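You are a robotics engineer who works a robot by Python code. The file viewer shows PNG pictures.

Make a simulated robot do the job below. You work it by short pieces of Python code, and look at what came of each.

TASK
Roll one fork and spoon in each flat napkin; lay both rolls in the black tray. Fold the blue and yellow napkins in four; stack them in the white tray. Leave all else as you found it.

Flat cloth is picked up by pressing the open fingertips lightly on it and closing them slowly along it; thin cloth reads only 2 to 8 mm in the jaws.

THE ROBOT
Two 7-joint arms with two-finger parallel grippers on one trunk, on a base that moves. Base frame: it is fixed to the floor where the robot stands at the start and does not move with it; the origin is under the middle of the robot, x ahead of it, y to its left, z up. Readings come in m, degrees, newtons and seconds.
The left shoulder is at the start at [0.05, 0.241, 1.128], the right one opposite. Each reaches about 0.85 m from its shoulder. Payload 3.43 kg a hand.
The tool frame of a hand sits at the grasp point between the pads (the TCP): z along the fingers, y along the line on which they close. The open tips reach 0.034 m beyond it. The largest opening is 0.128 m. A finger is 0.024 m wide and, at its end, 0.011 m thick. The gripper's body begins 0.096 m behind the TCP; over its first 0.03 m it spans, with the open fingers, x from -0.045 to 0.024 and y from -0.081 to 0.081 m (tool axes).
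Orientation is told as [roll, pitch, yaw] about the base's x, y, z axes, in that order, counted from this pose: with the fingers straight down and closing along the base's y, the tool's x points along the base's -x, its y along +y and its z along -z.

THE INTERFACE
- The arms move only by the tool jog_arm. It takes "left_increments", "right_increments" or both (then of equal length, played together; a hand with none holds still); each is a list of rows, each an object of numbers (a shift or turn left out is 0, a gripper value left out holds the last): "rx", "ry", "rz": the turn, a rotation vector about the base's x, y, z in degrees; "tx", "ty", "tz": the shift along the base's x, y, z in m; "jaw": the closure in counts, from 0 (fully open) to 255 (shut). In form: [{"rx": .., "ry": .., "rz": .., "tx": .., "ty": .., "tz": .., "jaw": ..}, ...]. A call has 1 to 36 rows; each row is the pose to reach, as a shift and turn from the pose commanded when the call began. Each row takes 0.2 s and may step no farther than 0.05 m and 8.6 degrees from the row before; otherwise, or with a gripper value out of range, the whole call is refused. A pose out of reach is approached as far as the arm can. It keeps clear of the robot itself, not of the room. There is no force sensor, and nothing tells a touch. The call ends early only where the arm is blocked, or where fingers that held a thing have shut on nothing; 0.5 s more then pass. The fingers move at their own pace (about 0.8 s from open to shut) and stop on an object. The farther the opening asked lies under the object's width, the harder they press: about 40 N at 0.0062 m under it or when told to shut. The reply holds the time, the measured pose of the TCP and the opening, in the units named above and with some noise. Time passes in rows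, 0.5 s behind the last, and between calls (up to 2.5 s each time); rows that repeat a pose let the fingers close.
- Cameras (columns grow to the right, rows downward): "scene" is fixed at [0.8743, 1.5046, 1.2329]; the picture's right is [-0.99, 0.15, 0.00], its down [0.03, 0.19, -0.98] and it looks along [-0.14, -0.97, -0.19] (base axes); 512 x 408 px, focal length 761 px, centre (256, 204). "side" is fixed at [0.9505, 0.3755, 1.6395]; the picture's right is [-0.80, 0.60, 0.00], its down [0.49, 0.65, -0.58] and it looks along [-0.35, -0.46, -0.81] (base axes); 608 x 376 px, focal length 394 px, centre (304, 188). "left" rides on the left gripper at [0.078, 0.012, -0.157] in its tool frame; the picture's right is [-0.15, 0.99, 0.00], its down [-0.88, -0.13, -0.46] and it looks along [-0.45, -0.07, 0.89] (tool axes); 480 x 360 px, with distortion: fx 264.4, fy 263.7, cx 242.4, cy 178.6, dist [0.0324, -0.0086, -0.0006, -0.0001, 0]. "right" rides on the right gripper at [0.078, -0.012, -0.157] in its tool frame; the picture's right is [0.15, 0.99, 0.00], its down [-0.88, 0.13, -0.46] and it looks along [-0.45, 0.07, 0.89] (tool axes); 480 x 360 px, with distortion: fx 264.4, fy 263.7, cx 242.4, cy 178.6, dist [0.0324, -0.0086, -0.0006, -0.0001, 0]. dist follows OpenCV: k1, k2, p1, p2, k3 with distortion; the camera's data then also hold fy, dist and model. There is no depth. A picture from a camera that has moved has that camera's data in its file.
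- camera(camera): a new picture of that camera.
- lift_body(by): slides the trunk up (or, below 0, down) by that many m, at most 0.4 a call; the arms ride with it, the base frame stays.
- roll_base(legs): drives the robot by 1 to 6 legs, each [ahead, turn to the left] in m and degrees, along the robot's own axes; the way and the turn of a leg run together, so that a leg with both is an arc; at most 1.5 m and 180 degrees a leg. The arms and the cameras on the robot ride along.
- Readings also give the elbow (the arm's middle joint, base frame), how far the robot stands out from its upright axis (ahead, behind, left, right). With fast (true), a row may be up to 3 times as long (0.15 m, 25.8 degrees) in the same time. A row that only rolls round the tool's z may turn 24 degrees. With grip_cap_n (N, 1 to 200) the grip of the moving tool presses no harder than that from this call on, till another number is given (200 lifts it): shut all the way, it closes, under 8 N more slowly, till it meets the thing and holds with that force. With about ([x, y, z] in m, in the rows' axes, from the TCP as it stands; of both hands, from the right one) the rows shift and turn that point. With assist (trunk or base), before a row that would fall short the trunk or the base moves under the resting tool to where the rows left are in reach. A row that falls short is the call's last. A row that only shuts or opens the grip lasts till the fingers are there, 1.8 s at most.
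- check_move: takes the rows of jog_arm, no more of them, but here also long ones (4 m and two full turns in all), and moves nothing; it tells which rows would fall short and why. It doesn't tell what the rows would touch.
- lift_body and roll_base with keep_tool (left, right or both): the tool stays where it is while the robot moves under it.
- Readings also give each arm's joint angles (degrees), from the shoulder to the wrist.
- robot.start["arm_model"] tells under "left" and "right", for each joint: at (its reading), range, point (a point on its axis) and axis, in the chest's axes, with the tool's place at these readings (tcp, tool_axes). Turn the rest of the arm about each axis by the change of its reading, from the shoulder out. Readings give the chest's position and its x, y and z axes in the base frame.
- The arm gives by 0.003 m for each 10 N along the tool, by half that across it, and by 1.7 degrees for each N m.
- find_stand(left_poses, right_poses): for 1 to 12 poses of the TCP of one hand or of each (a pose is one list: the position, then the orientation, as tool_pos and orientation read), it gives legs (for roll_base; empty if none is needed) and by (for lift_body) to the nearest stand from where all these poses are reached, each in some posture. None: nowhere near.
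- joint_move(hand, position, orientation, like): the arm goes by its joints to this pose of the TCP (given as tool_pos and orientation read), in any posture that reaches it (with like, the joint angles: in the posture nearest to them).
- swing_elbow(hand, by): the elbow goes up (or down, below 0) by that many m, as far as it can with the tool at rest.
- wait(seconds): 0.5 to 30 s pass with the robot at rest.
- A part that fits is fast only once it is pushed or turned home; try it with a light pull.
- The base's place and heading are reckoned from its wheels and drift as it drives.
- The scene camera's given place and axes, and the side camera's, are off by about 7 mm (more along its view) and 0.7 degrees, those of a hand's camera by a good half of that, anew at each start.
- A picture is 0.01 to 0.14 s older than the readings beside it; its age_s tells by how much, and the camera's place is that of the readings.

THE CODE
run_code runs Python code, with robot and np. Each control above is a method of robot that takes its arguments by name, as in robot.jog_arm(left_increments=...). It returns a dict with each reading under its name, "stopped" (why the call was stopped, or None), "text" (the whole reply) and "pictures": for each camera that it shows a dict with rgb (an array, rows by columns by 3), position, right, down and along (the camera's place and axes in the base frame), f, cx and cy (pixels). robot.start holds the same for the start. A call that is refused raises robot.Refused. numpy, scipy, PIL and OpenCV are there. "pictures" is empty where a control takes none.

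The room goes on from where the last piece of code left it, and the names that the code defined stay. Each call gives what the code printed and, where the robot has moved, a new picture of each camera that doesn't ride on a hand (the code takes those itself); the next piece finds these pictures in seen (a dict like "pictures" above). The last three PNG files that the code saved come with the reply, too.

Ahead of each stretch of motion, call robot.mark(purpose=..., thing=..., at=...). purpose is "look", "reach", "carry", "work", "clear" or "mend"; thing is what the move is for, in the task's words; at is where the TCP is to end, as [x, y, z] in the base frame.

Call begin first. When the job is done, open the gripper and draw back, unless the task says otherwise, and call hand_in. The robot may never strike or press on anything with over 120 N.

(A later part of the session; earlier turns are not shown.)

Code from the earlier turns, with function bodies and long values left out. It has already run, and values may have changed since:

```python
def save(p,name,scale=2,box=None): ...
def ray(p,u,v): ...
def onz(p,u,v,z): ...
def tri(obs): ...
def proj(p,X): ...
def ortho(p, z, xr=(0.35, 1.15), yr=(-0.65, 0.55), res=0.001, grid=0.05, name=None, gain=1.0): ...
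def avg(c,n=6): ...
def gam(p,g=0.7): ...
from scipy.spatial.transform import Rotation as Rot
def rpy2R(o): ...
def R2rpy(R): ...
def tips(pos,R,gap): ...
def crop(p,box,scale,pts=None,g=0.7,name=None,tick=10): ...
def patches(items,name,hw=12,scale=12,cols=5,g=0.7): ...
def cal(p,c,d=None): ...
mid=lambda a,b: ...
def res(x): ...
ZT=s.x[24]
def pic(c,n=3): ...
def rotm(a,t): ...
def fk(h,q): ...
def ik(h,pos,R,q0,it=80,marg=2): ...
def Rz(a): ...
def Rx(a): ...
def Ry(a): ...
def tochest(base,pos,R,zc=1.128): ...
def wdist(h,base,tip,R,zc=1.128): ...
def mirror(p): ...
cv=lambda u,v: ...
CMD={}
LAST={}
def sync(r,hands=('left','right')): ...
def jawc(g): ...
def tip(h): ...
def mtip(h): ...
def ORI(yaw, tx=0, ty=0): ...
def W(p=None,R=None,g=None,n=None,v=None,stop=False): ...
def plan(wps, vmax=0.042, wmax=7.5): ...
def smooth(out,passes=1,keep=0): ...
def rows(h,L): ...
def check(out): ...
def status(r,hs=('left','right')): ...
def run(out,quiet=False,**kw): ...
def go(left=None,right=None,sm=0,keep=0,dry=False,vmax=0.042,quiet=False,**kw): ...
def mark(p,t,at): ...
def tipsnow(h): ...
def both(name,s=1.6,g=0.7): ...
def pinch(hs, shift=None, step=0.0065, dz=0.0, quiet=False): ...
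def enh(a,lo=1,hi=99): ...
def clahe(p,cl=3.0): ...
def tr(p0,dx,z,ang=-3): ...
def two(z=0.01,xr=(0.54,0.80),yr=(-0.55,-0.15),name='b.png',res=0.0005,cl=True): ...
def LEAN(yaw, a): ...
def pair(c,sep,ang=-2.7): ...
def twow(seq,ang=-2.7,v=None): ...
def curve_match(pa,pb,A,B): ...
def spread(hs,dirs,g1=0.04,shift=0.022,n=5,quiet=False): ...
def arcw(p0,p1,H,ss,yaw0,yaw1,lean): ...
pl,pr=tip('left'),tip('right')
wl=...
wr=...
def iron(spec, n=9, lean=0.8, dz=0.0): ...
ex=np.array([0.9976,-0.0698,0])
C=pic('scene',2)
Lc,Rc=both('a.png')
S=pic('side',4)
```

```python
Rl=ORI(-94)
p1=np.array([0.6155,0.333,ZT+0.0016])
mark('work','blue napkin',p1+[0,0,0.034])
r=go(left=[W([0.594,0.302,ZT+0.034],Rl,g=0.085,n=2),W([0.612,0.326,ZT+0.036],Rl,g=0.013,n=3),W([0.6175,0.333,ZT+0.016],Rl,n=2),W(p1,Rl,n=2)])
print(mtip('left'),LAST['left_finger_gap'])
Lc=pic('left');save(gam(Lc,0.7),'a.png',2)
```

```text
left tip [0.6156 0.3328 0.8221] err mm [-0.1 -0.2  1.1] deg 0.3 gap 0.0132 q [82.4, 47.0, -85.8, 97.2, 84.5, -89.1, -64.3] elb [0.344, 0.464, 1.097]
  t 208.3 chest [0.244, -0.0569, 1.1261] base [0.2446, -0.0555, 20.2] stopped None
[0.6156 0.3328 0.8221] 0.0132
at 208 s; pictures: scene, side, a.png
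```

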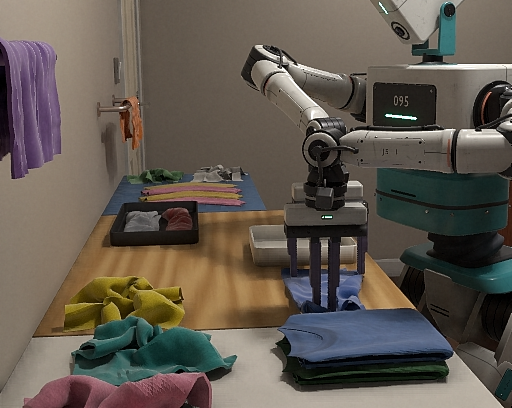

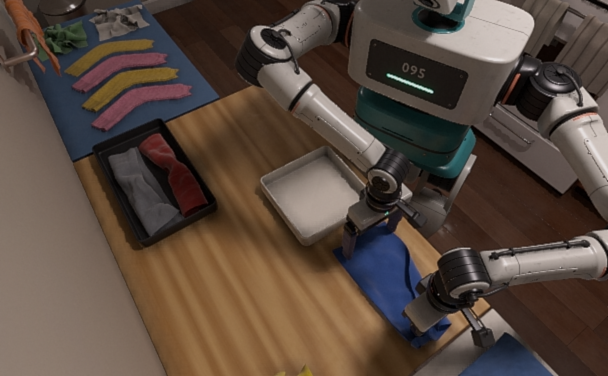

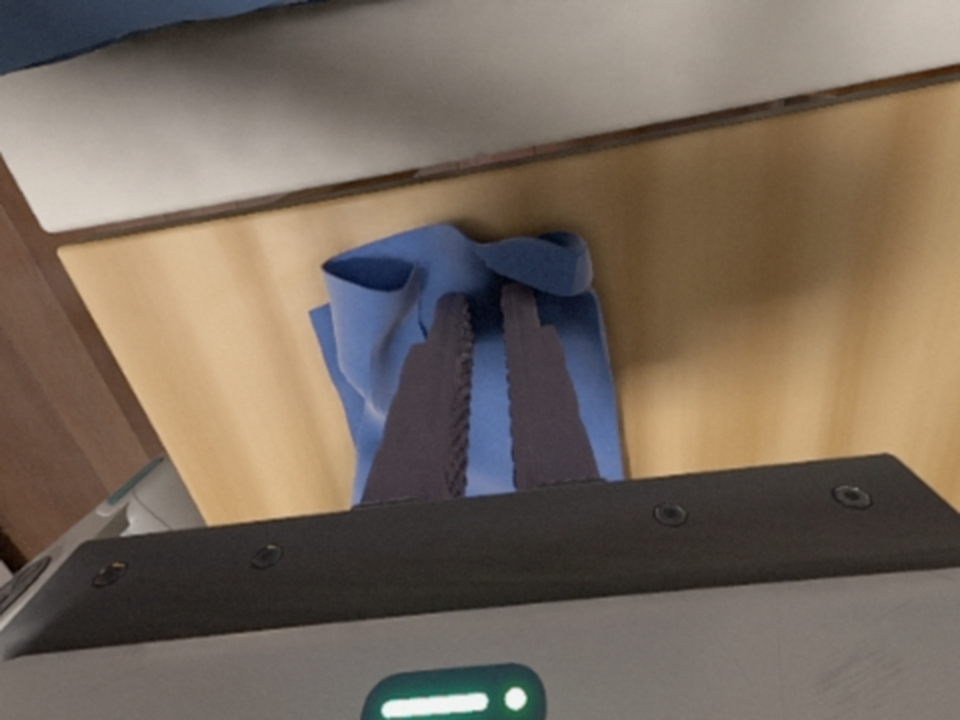

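```python
d=np.array([-np.cos(np.radians(4)),np.sin(np.radians(4)),0])
mark('work','blue napkin',tip('left')+d*0.045+[0,0,0.034])
r=iron({'left':(0.103,d)},n=10,lean=0.8,dz=-0.0004)
Lc,Rc=both('a.png')
two(0.003,xr=(0.44,0.72),yr=(0.04,0.42),name='c.png',res=0.0005)
```

```text
left tip [0.5709 0.336  0.8225] err mm [ 0.  -0.3  1.1] deg 0.4 gap 0.1026 q [81.4, 53.9, -85.3, 106.7, 84.6, -90.0, -61.7] elb [0.31, 0.479, 1.098]
  t 211.0 chest [0.244, -0.0569, 1.126] base [0.2446, -0.0555, 20.2] stopped None
at 211 s; pictures: scene, side, a.png, c.png
```

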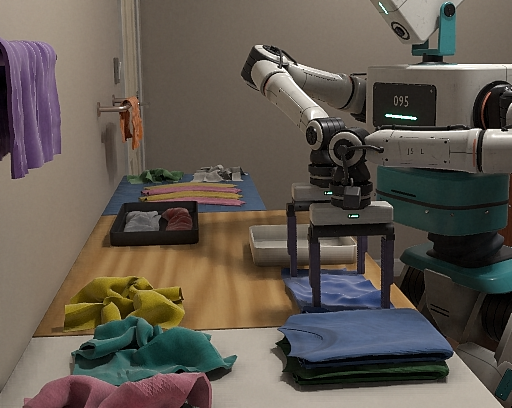

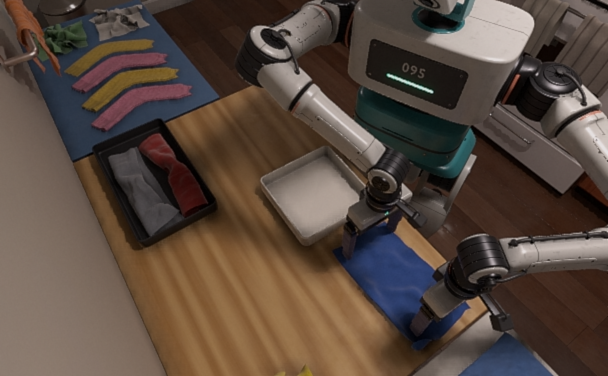

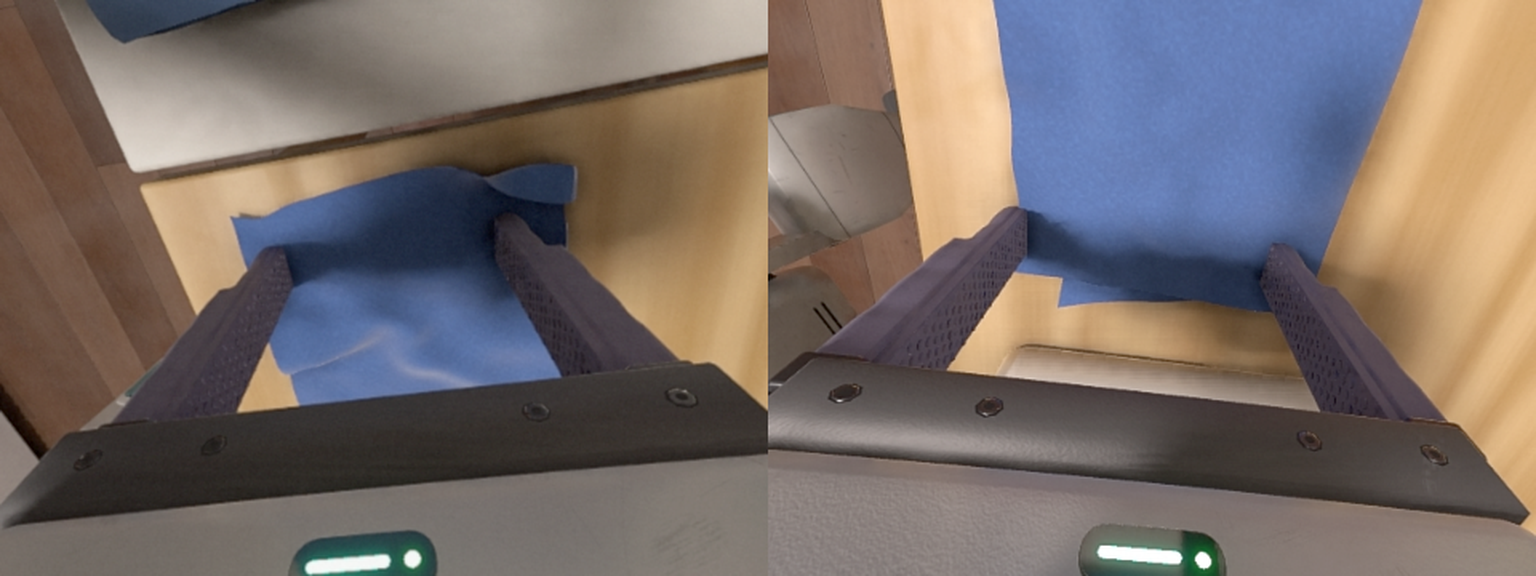

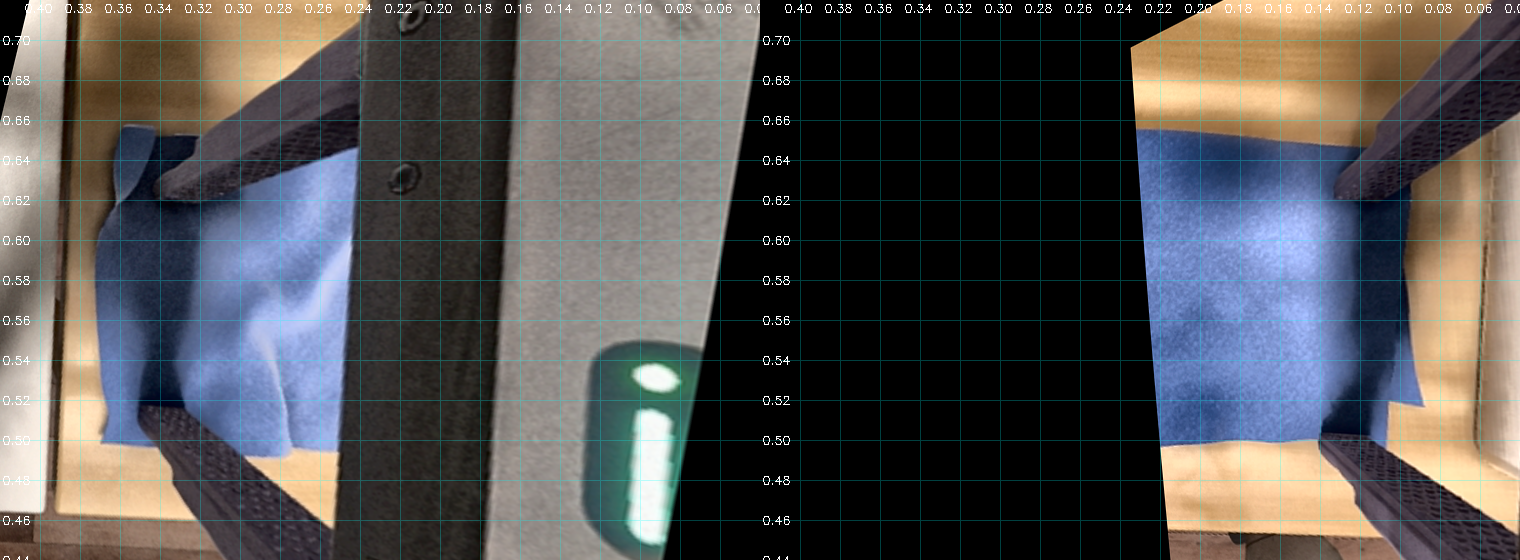

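```python
print(mtip('left'),mtip('right'))
Rl=ORI(-94)
a=tip('left').copy();b=tip('right').copy();a[2]=b[2]=0.8228
ex=np.array([np.cos(np.radians(-2)),np.sin(np.radians(-2)),0])
mark('work','blue napkin',a+ex*0.015+[0,0,0.034])
r=go(left=[W(a,Rl,n=2),W(a+ex*0.016,Rl,n=4)],right=[W(b,Rl,n=2),W(b+ex*0.012,Rl,n=4)])
Lc,Rc=both('a.png')
two(0.003,xr=(0.44,0.72),yr=(0.04,0.42),name='c.png',res=0.0005)
```

```text
[0.5709 0.336  0.8225] [0.5643 0.1258 0.8219]
  left tip [0.5864 0.3352 0.8229] err mm [-0.2 -0.5  0.1] deg 0.3 gap 0.1026 q [81.5, 51.7, -85.0, 103.7, 84.4, -89.9, -62.6] elb [0.321, 0.475, 1.097]
  right tip [0.577  0.1246 0.8229] err mm [ 0.3 -0.6  0.1] deg 0.2 gap 0.1182 q [107.0, -0.3, -113.2, 95.2, -73.7, 66.2, 22.6] elb [0.648, -0.144, 1.209]
  t 212.5 chest [0.2444, -0.0568, 1.126] base [0.2446, -0.0555, 20.2] stopped None
at 213 s; pictures: scene, side, a.png, c.png
```

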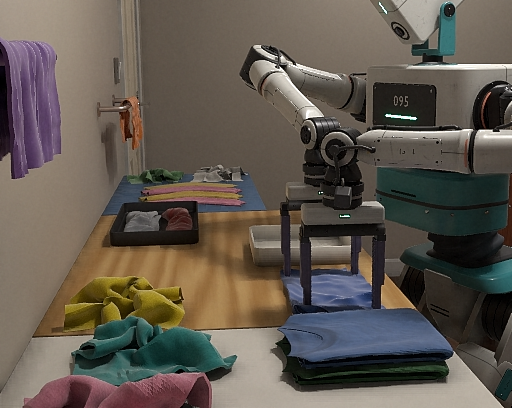

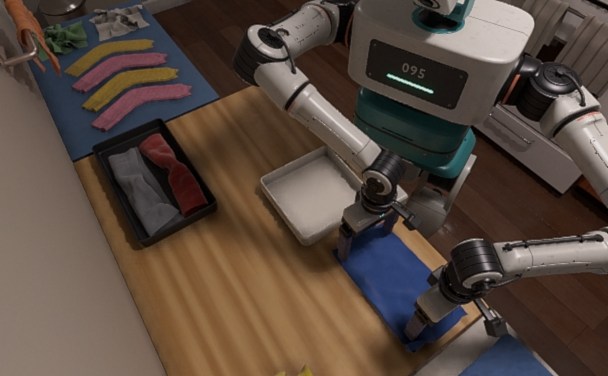

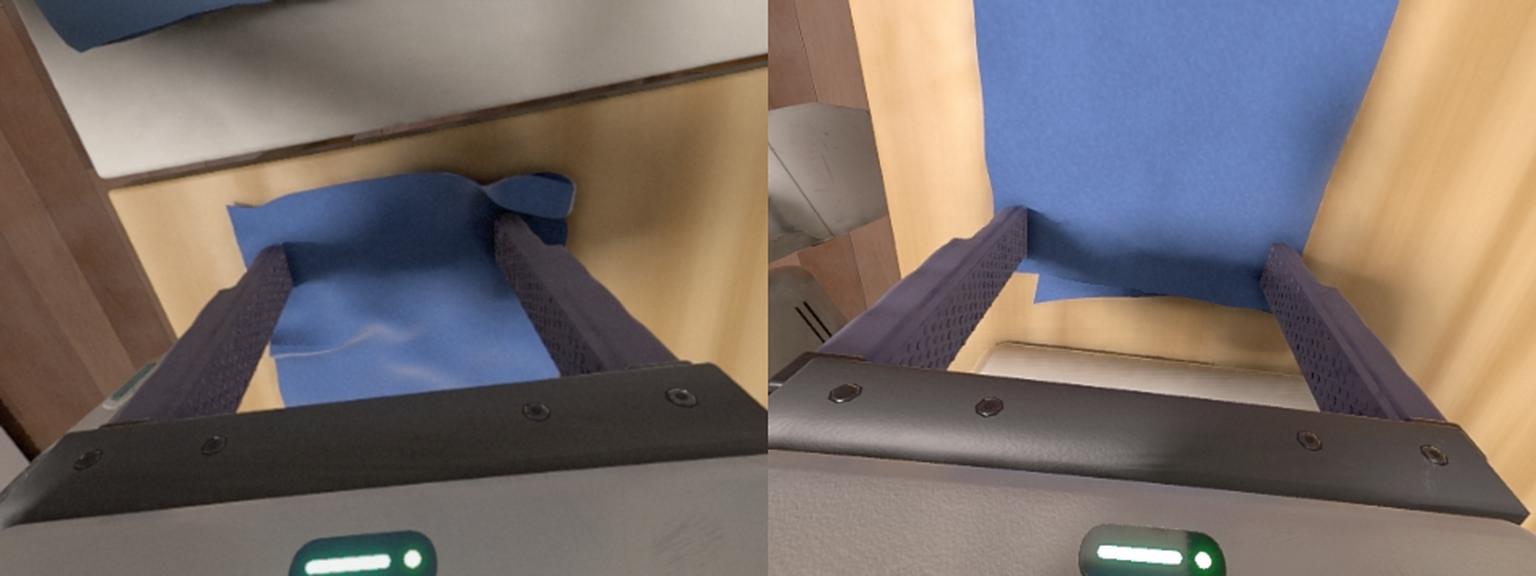

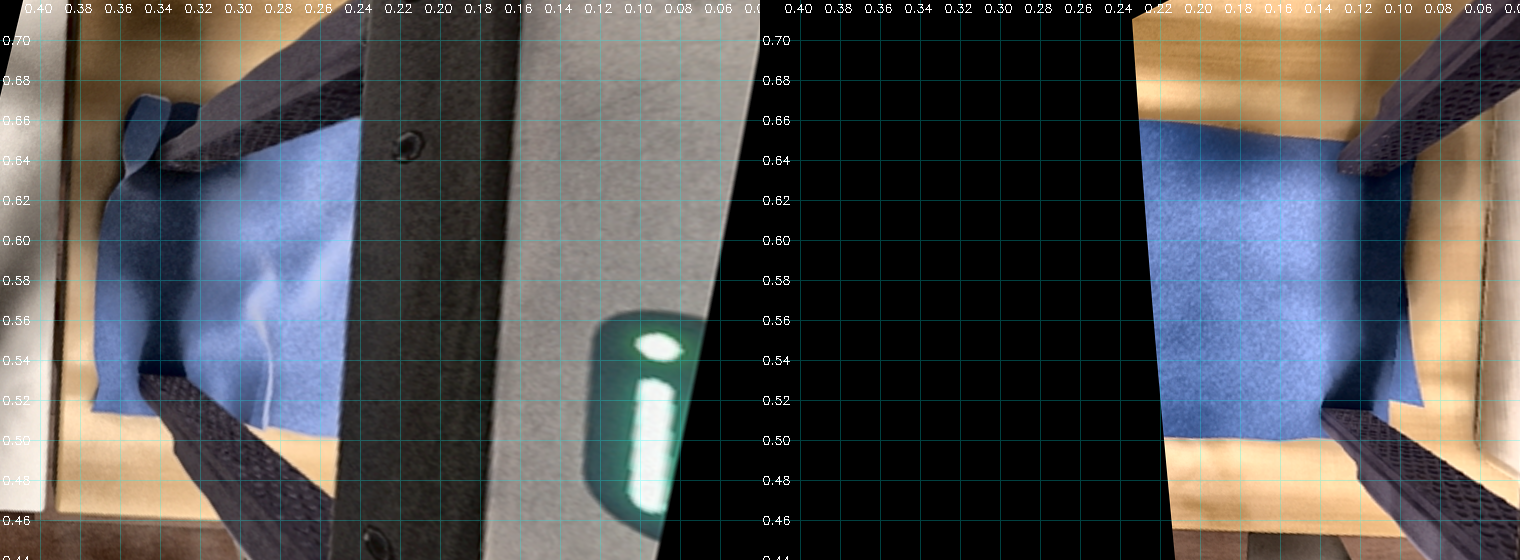

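```python
Rl=ORI(-94);Rp=ORI(-94,-1.3)
p1=np.array([0.5365,0.338,ZT+0.0004])
b=tip('right').copy();b[2]=0.8212
mark('reach','blue napkin',p1+[0,0,0.034])
r=go(left=[W([0.584,0.336,ZT+0.018],Rl,g=0.103,n=2),W([0.545,0.338,ZT+0.02],Rp,g=0.032,n=3),W(p1+[0,0,0.008],Rp,n=1),W(p1,Rp,n=2)],right=[W(b,Rl,n=2)])
mark('work','blue napkin',p1+[0.013,0,0.034])
r=pinch(['left'],{'left':[0.0125,-0.0009,0]})
Lc,Rc=both('a.png')
two(0.003,xr=(0.44,0.72),yr=(0.04,0.42),name='c.png',res=0.0005)
```

```text
Traceback (most recent call last):
  File "code76", line 5, in <module>
    r=go(left=[W([0.584,0.336,ZT+0.018],Rl,g=0.103,n=2),W([0.545,0.338,ZT+0.02],Rp,g=0.032,n=3),W(p1+[0,0,0.008],Rp,n=1),W(p1,Rp,n=2)],right=[W(b,Rl,n=2)])
  File "code10", line 82, in go
    out=plan(w,vmax=vmax)
  File "code10", line 34, in plan
    w=wps[h][k];p0,Ra,j0=cur[h]
      ~~~~~~^^^
IndexError: list index out of range
at 213 s; pictures: none, as the robot has not moved
```

```python
r=go(left=[W([0.584,0.336,ZT+0.018],Rl,g=0.103,n=2),W([0.545,0.338,ZT+0.02],Rp,g=0.032,n=3),W(p1+[0,0,0.008],Rp,n=1),W(p1,Rp,n=2)],right=[W(b,Rl,n=2),W(b,Rl,n=3),W(b,Rl,n=1),W(b,Rl,n=2)])
mark('work','blue napkin',p1+[0.013,0,0.034])
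r=pinch(['left'],{'left':[0.0125,-0.0009,0]})
Lc,Rc=both('a.png')
two(0.003,xr=(0.44,0.72),yr=(0.04,0.42),name='c.png',res=0.0005)
```

```text
  left tip [0.5362 0.3378 0.8216] err mm [-0.3 -0.3  1.8] deg 0.3 gap 0.0321 q [80.8, 61.4, -85.8, 116.0, 83.4, -87.4, -59.9] elb [0.271, 0.49, 1.101]
  right tip [0.5768 0.1251 0.8218] err mm [-0.  -0.1  0.6] deg 0.2 gap 0.1182 q [106.8, -0.5, -113.4, 95.1, -73.9, 66.0, 22.7] elb [0.648, -0.142, 1.209]
  t 214.6 chest [0.244, -0.057, 1.1265] base [0.2446, -0.0555, 20.2] stopped None
  left tip [0.5493 0.3372 0.8218] err mm [0.1 0.1 2. ] deg 0.4 gap 0.0009 q [80.8, 59.4, -85.5, 113.5, 83.5, -87.3, -60.2] elb [0.281, 0.488, 1.1]
  t 216.9 chest [0.2441, -0.0569, 1.1263] base [0.2446, -0.0555, 20.2] stopped None
at 217 s; pictures: scene, side, a.png, c.png
```

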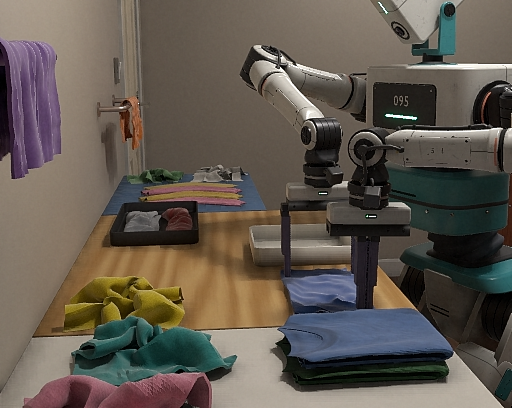

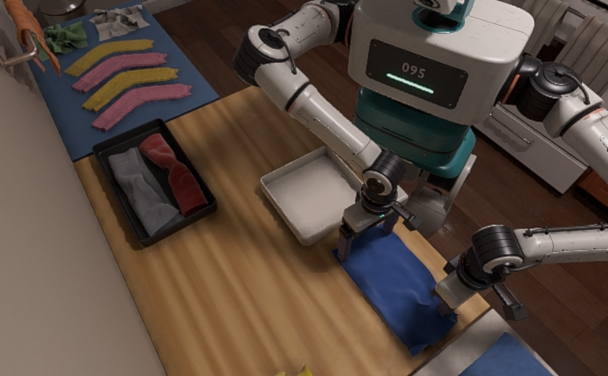

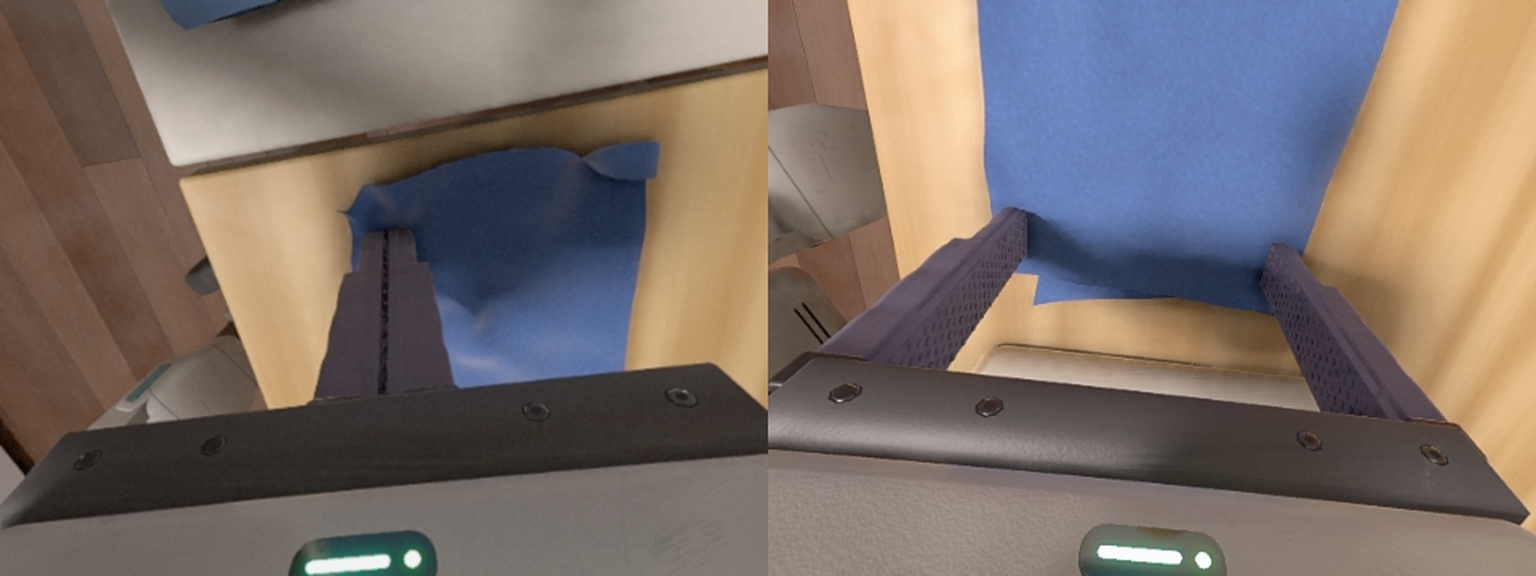

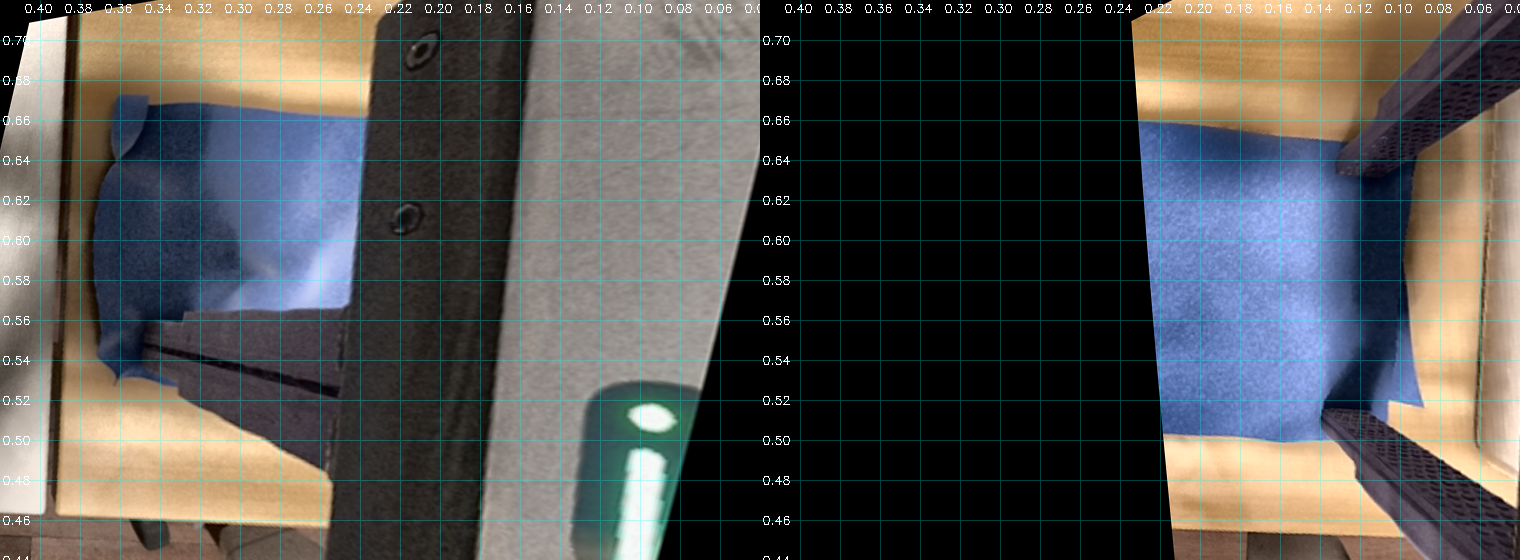

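```python
Lc=pic('left',6);Sc=pic('scene',6);S=pic('side',6)
crop(clahe(Lc),(190,70,430,260),5,name='a.png',g=0.8)
crop(Sc,(270,255,410,325),9,name='b.png',g=0.7)
crop(S,(325,215,480,365),7,name='c.png',g=0.55)
```

```text
at 217 s; pictures: a.png, b.png, c.png
```

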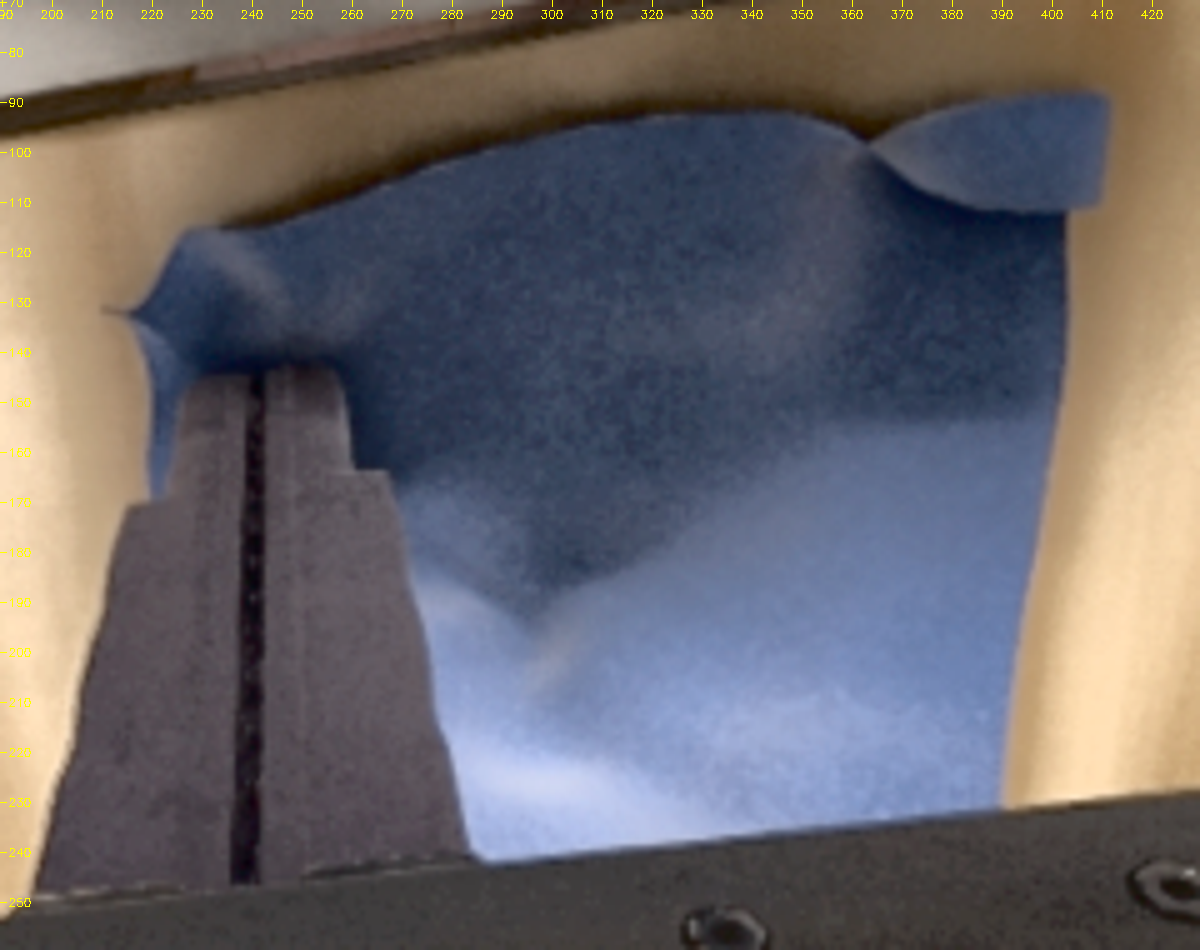

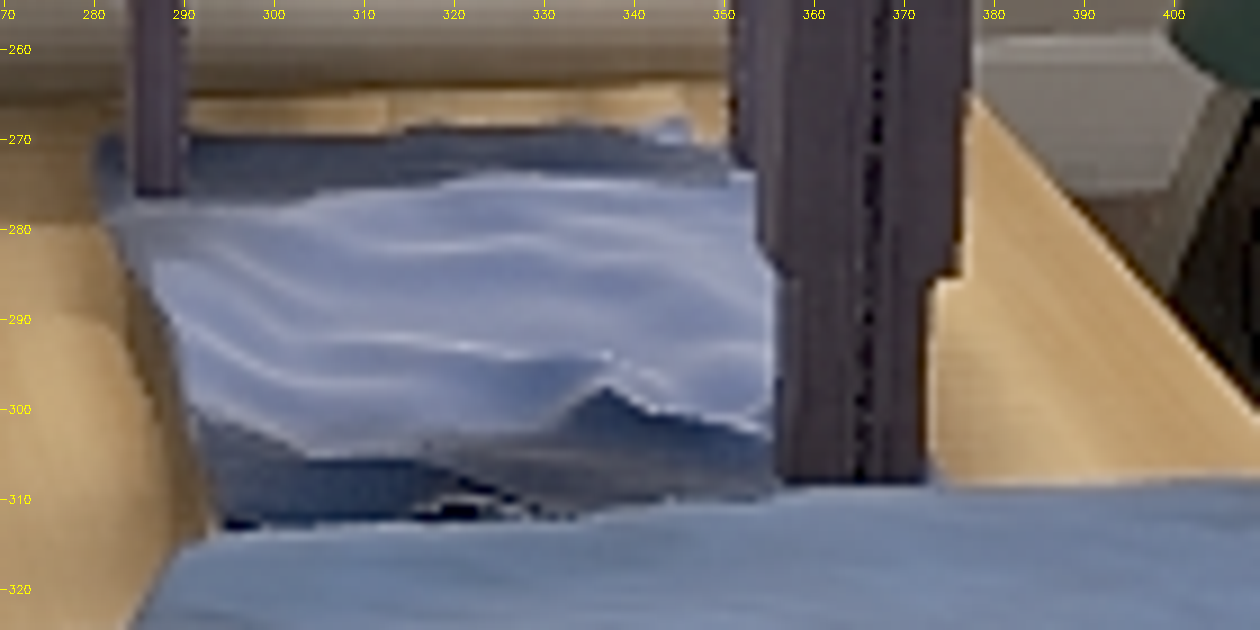

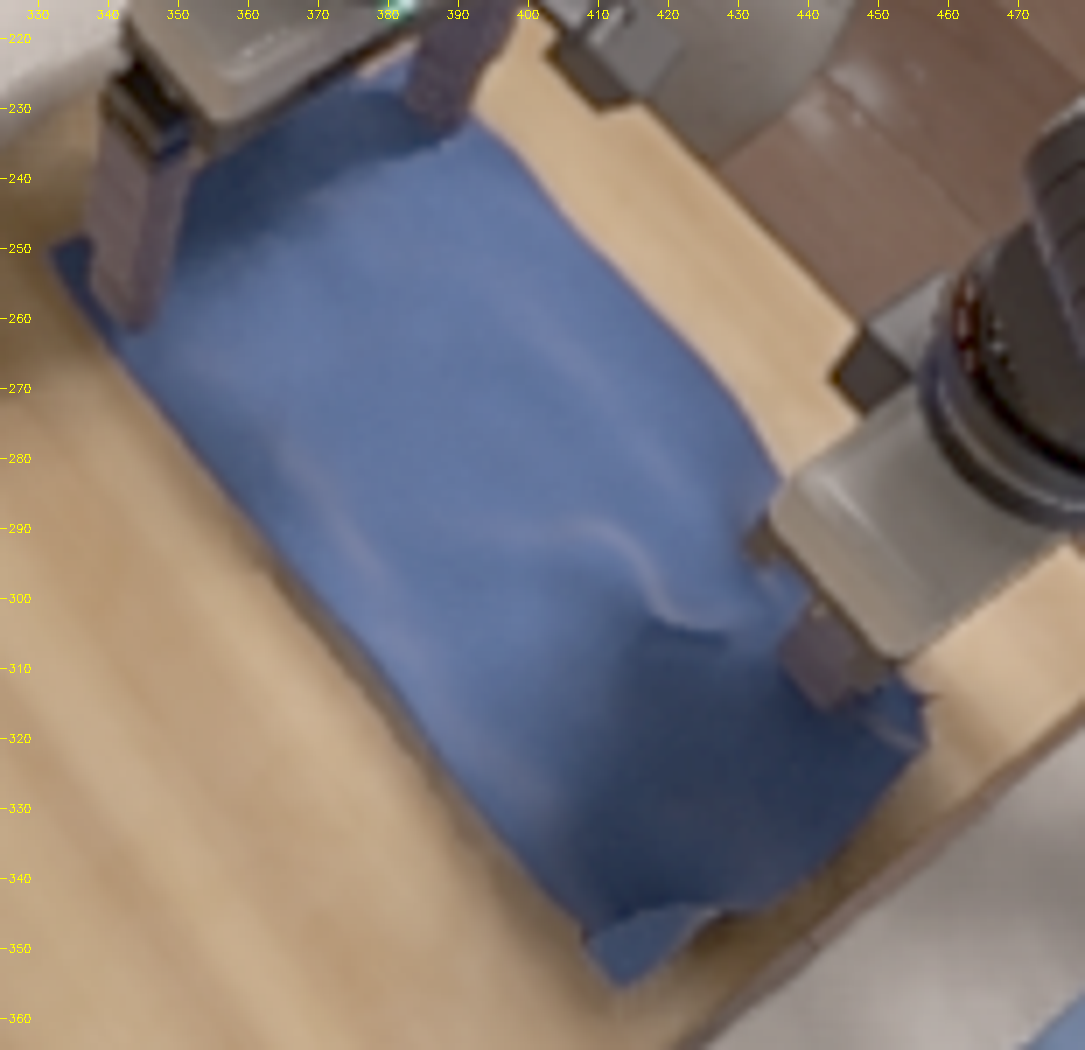

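```python
p0=tip('left').copy();p1=np.array([p0[0]+0.019,p0[1]-0.006,0.8212])
mark('work','blue napkin',p1+[0,0,0.034])
r=go(left=[W(p0+[0.002,0,0.014],Rl,n=2),W(p1+[0,0,0.012],Rl,n=2),W(p1,Rl,n=2)])
Lc,Rc=both('a.png')
two(0.003,xr=(0.44,0.72),yr=(0.04,0.42),name='c.png',res=0.0005)
S=pic('side',4);crop(S,(325,215,480,365),7,name='b.png',g=0.55);
```

```text
left tip [0.5686 0.3313 0.8222] err mm [0.6 0.1 1. ] deg 0.2 gap 0.0006 q [81.1, 54.3, -85.2, 108.3, 84.2, -89.4, -60.3] elb [0.308, 0.48, 1.098]
  t 218.4 chest [0.2442, -0.0568, 1.1264] base [0.2446, -0.0555, 20.2] stopped None
at 218 s; pictures: scene, side, a.png, c.png, b.png
```

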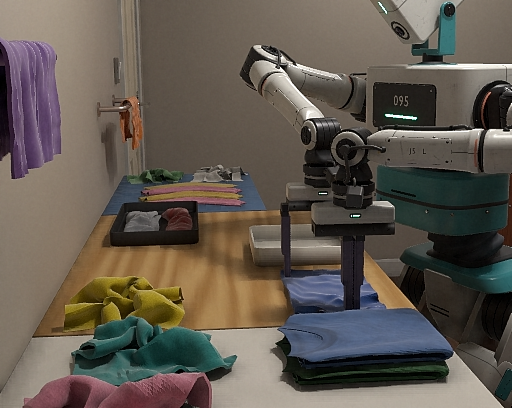

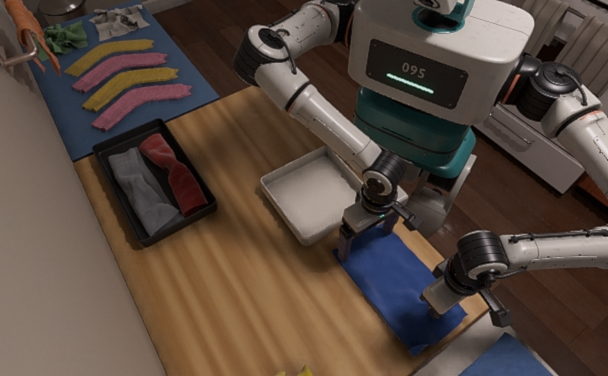

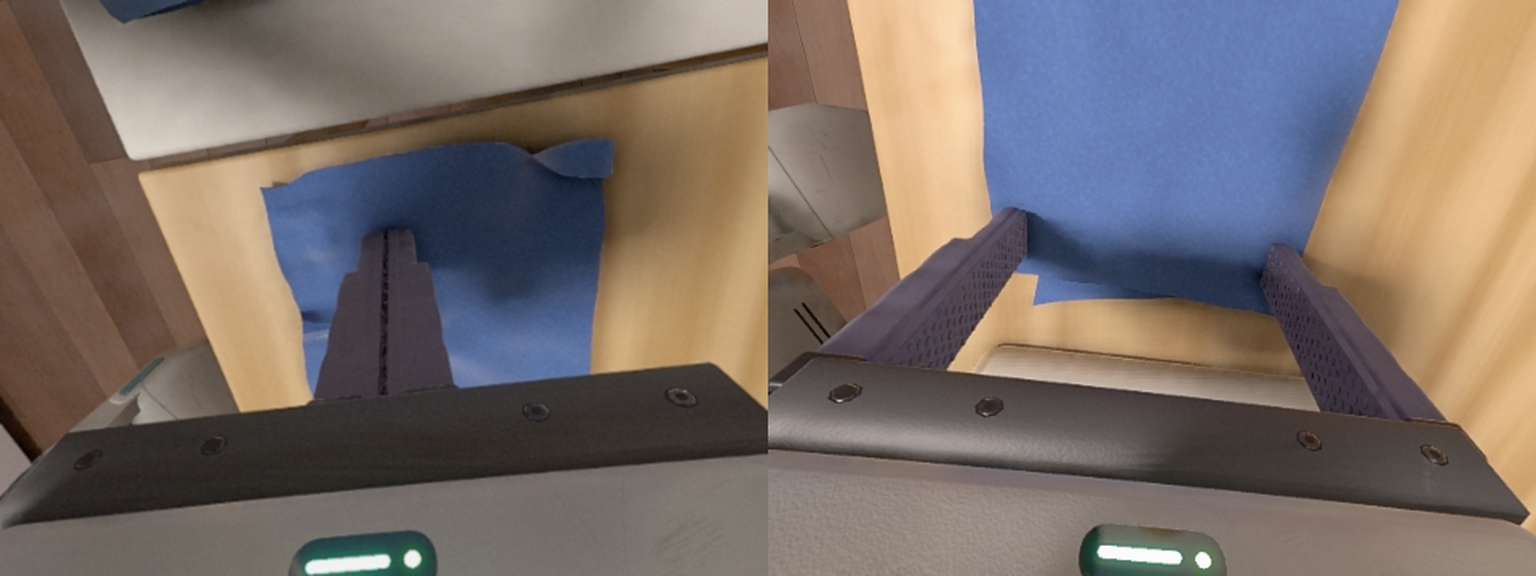

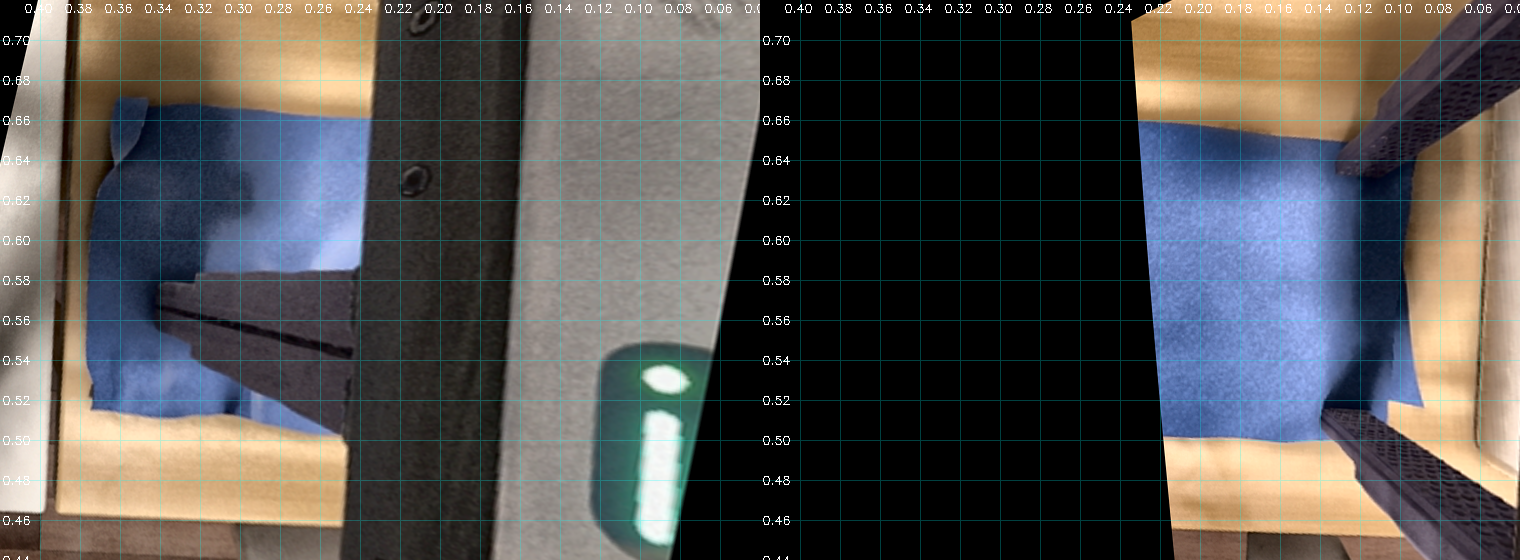

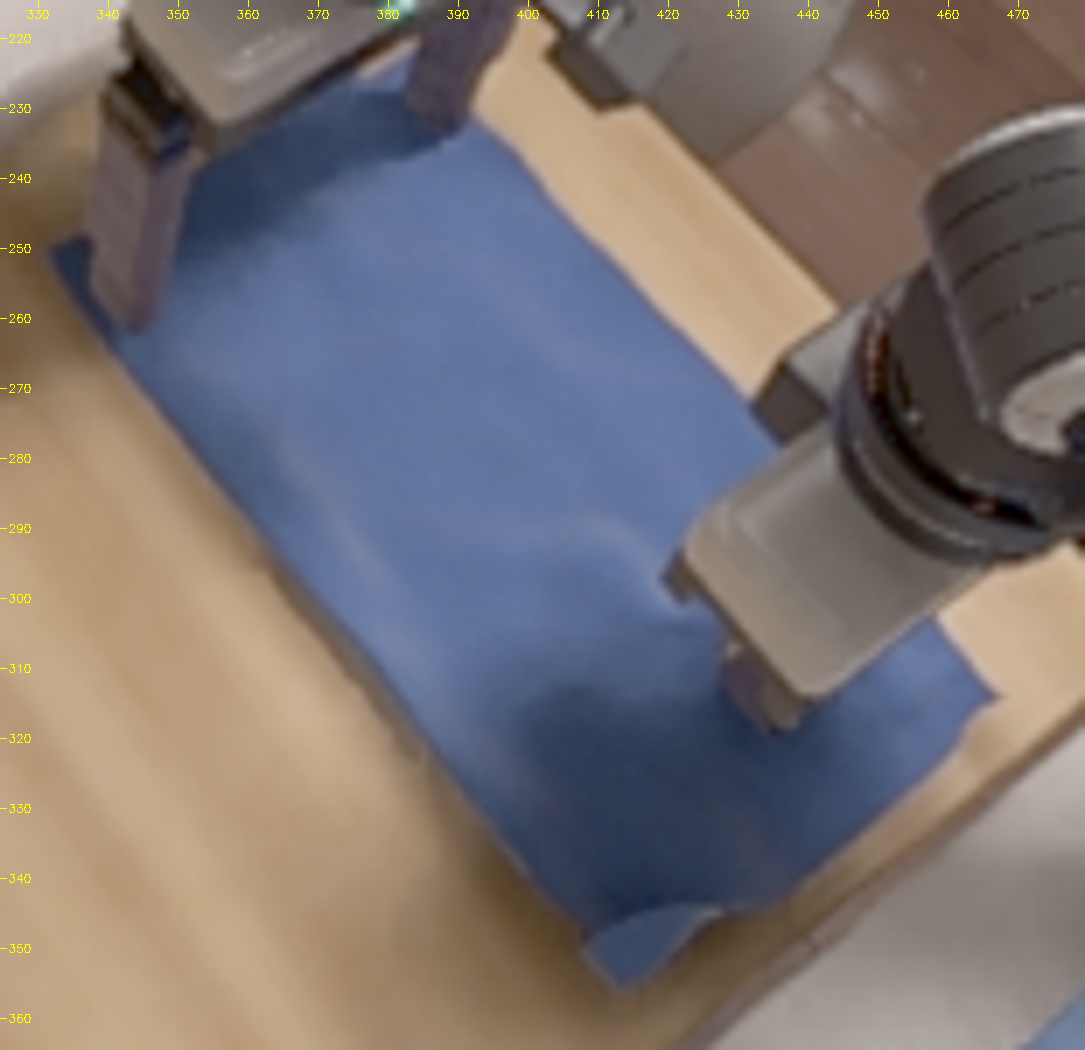

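```python
p0=tip('left').copy();p1=np.array([0.5535,0.3655,ZT-0.0001]);Rl=ORI(-92)
mark('mend','blue napkin',p1+[0,0,0.034])
r=go(left=[W(p0+[0,0.002,0.016],Rl,g=0.02,n=2),W(p1+[0,0,0.017],Rl,g=0.049,n=2),W(p1+[0,0,0.006],Rl,n=1),W(p1,Rl,n=2)])
r=pinch(['left'],{'left':[0.019,-0.0007,0]})
Lc,Rc=both('a.png')
two(0.003,xr=(0.44,0.72),yr=(0.04,0.42),name='c.png',res=0.0005)
```

```text
left tip [0.5538 0.3653 0.8216] err mm [ 0.2 -0.3  2.3] deg 0.3 gap 0.0492 q [80.1, 59.8, -84.1, 108.2, 84.2, -88.9, -63.8] elb [0.279, 0.488, 1.099]
  t 220.0 chest [0.2441, -0.0569, 1.1264] base [0.2446, -0.0555, 20.2] stopped None
  left tip [0.5718 0.3644 0.8217] err mm [-0.8 -0.3  2.4] deg 0.2 gap 0.0018 q [81.5, 56.8, -85.5, 104.2, 84.9, -88.4, -65.0] elb [0.295, 0.484, 1.1]
  t 222.8 chest [0.2439, -0.057, 1.1263] base [0.2446, -0.0555, 20.2] stopped None
at 223 s; pictures: scene, side, a.png, c.png
```

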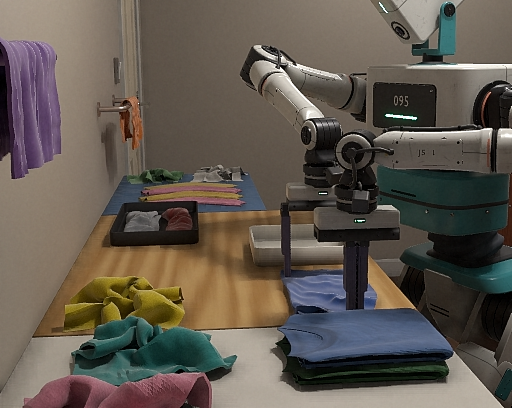

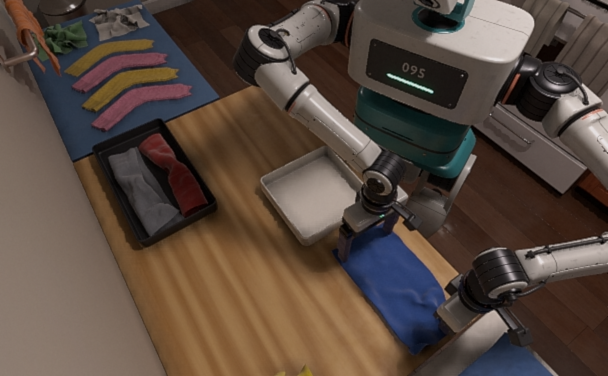

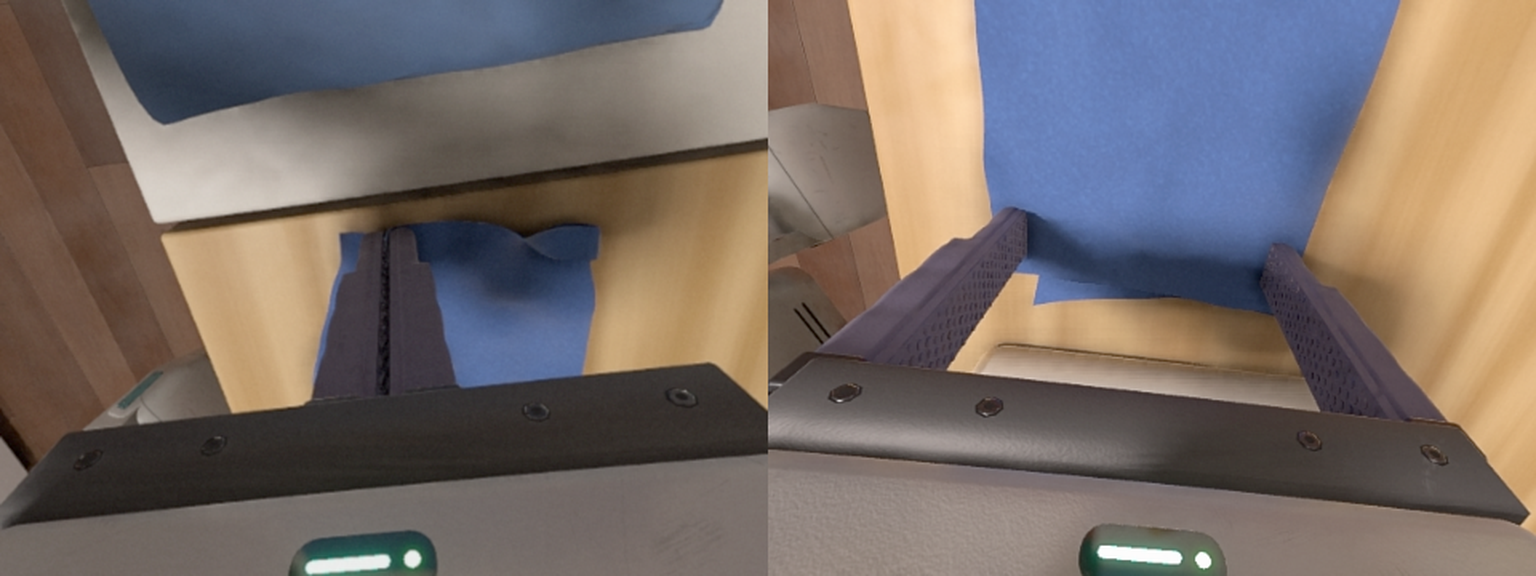

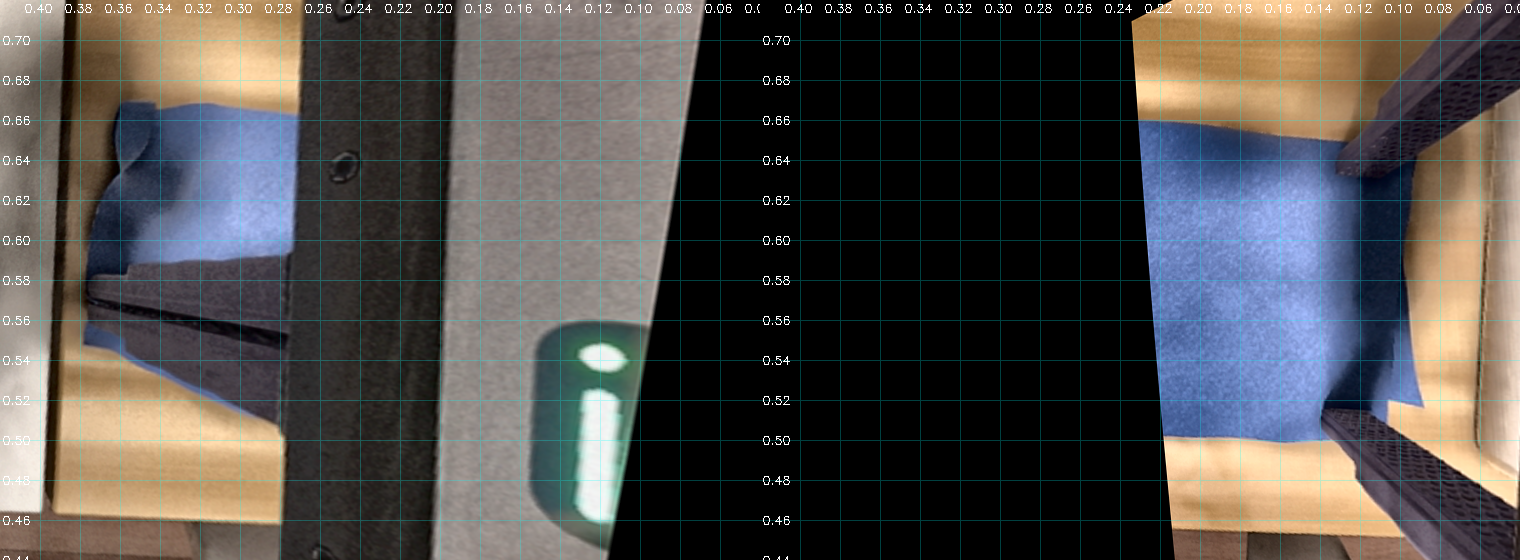

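```python
p0=tip('left').copy();p1=np.array([0.5705,0.345,0.8207]);Rl2=ORI(-101)
mark('work','blue napkin',p1+[0,0,0.034])
r=go(left=[W(p0+[0.004,-0.003,0.024],ORI(-95),n=2),W(p1+[0.003,0.002,0.018],Rl2,n=2),W(p1,Rl2,n=2)])
d=np.array([np.cos(np.radians(-11)),np.sin(np.radians(-11)),0])
r=iron({'left':(0.055,d)},n=6,lean=0.15)
Lc,Rc=both('a.png')
two(0.003,xr=(0.44,0.72),yr=(0.04,0.42),name='c.png',res=0.0005)
```

```text
left tip [0.5709 0.3452 0.8225] err mm [0.4 0.1 1.8] deg 0.1 gap 0.0018 q [81.2, 55.2, -85.1, 106.4, 84.4, -89.2, -70.2] elb [0.303, 0.481, 1.099]
  t 224.4 chest [0.2441, -0.0569, 1.1264] base [0.2446, -0.0555, 20.2] stopped None
  left tip [0.5962 0.3398 0.8219] err mm [-0.5 -0.1  1.1] deg 0.3 gap 0.0549 q [81.3, 50.9, -84.8, 101.4, 84.1, -89.2, -70.9] elb [0.325, 0.473, 1.096]
  t 226.1 chest [0.2441, -0.0568, 1.1263] base [0.2446, -0.0555, 20.2] stopped None
at 226 s; pictures: scene, side, a.png, c.png
```

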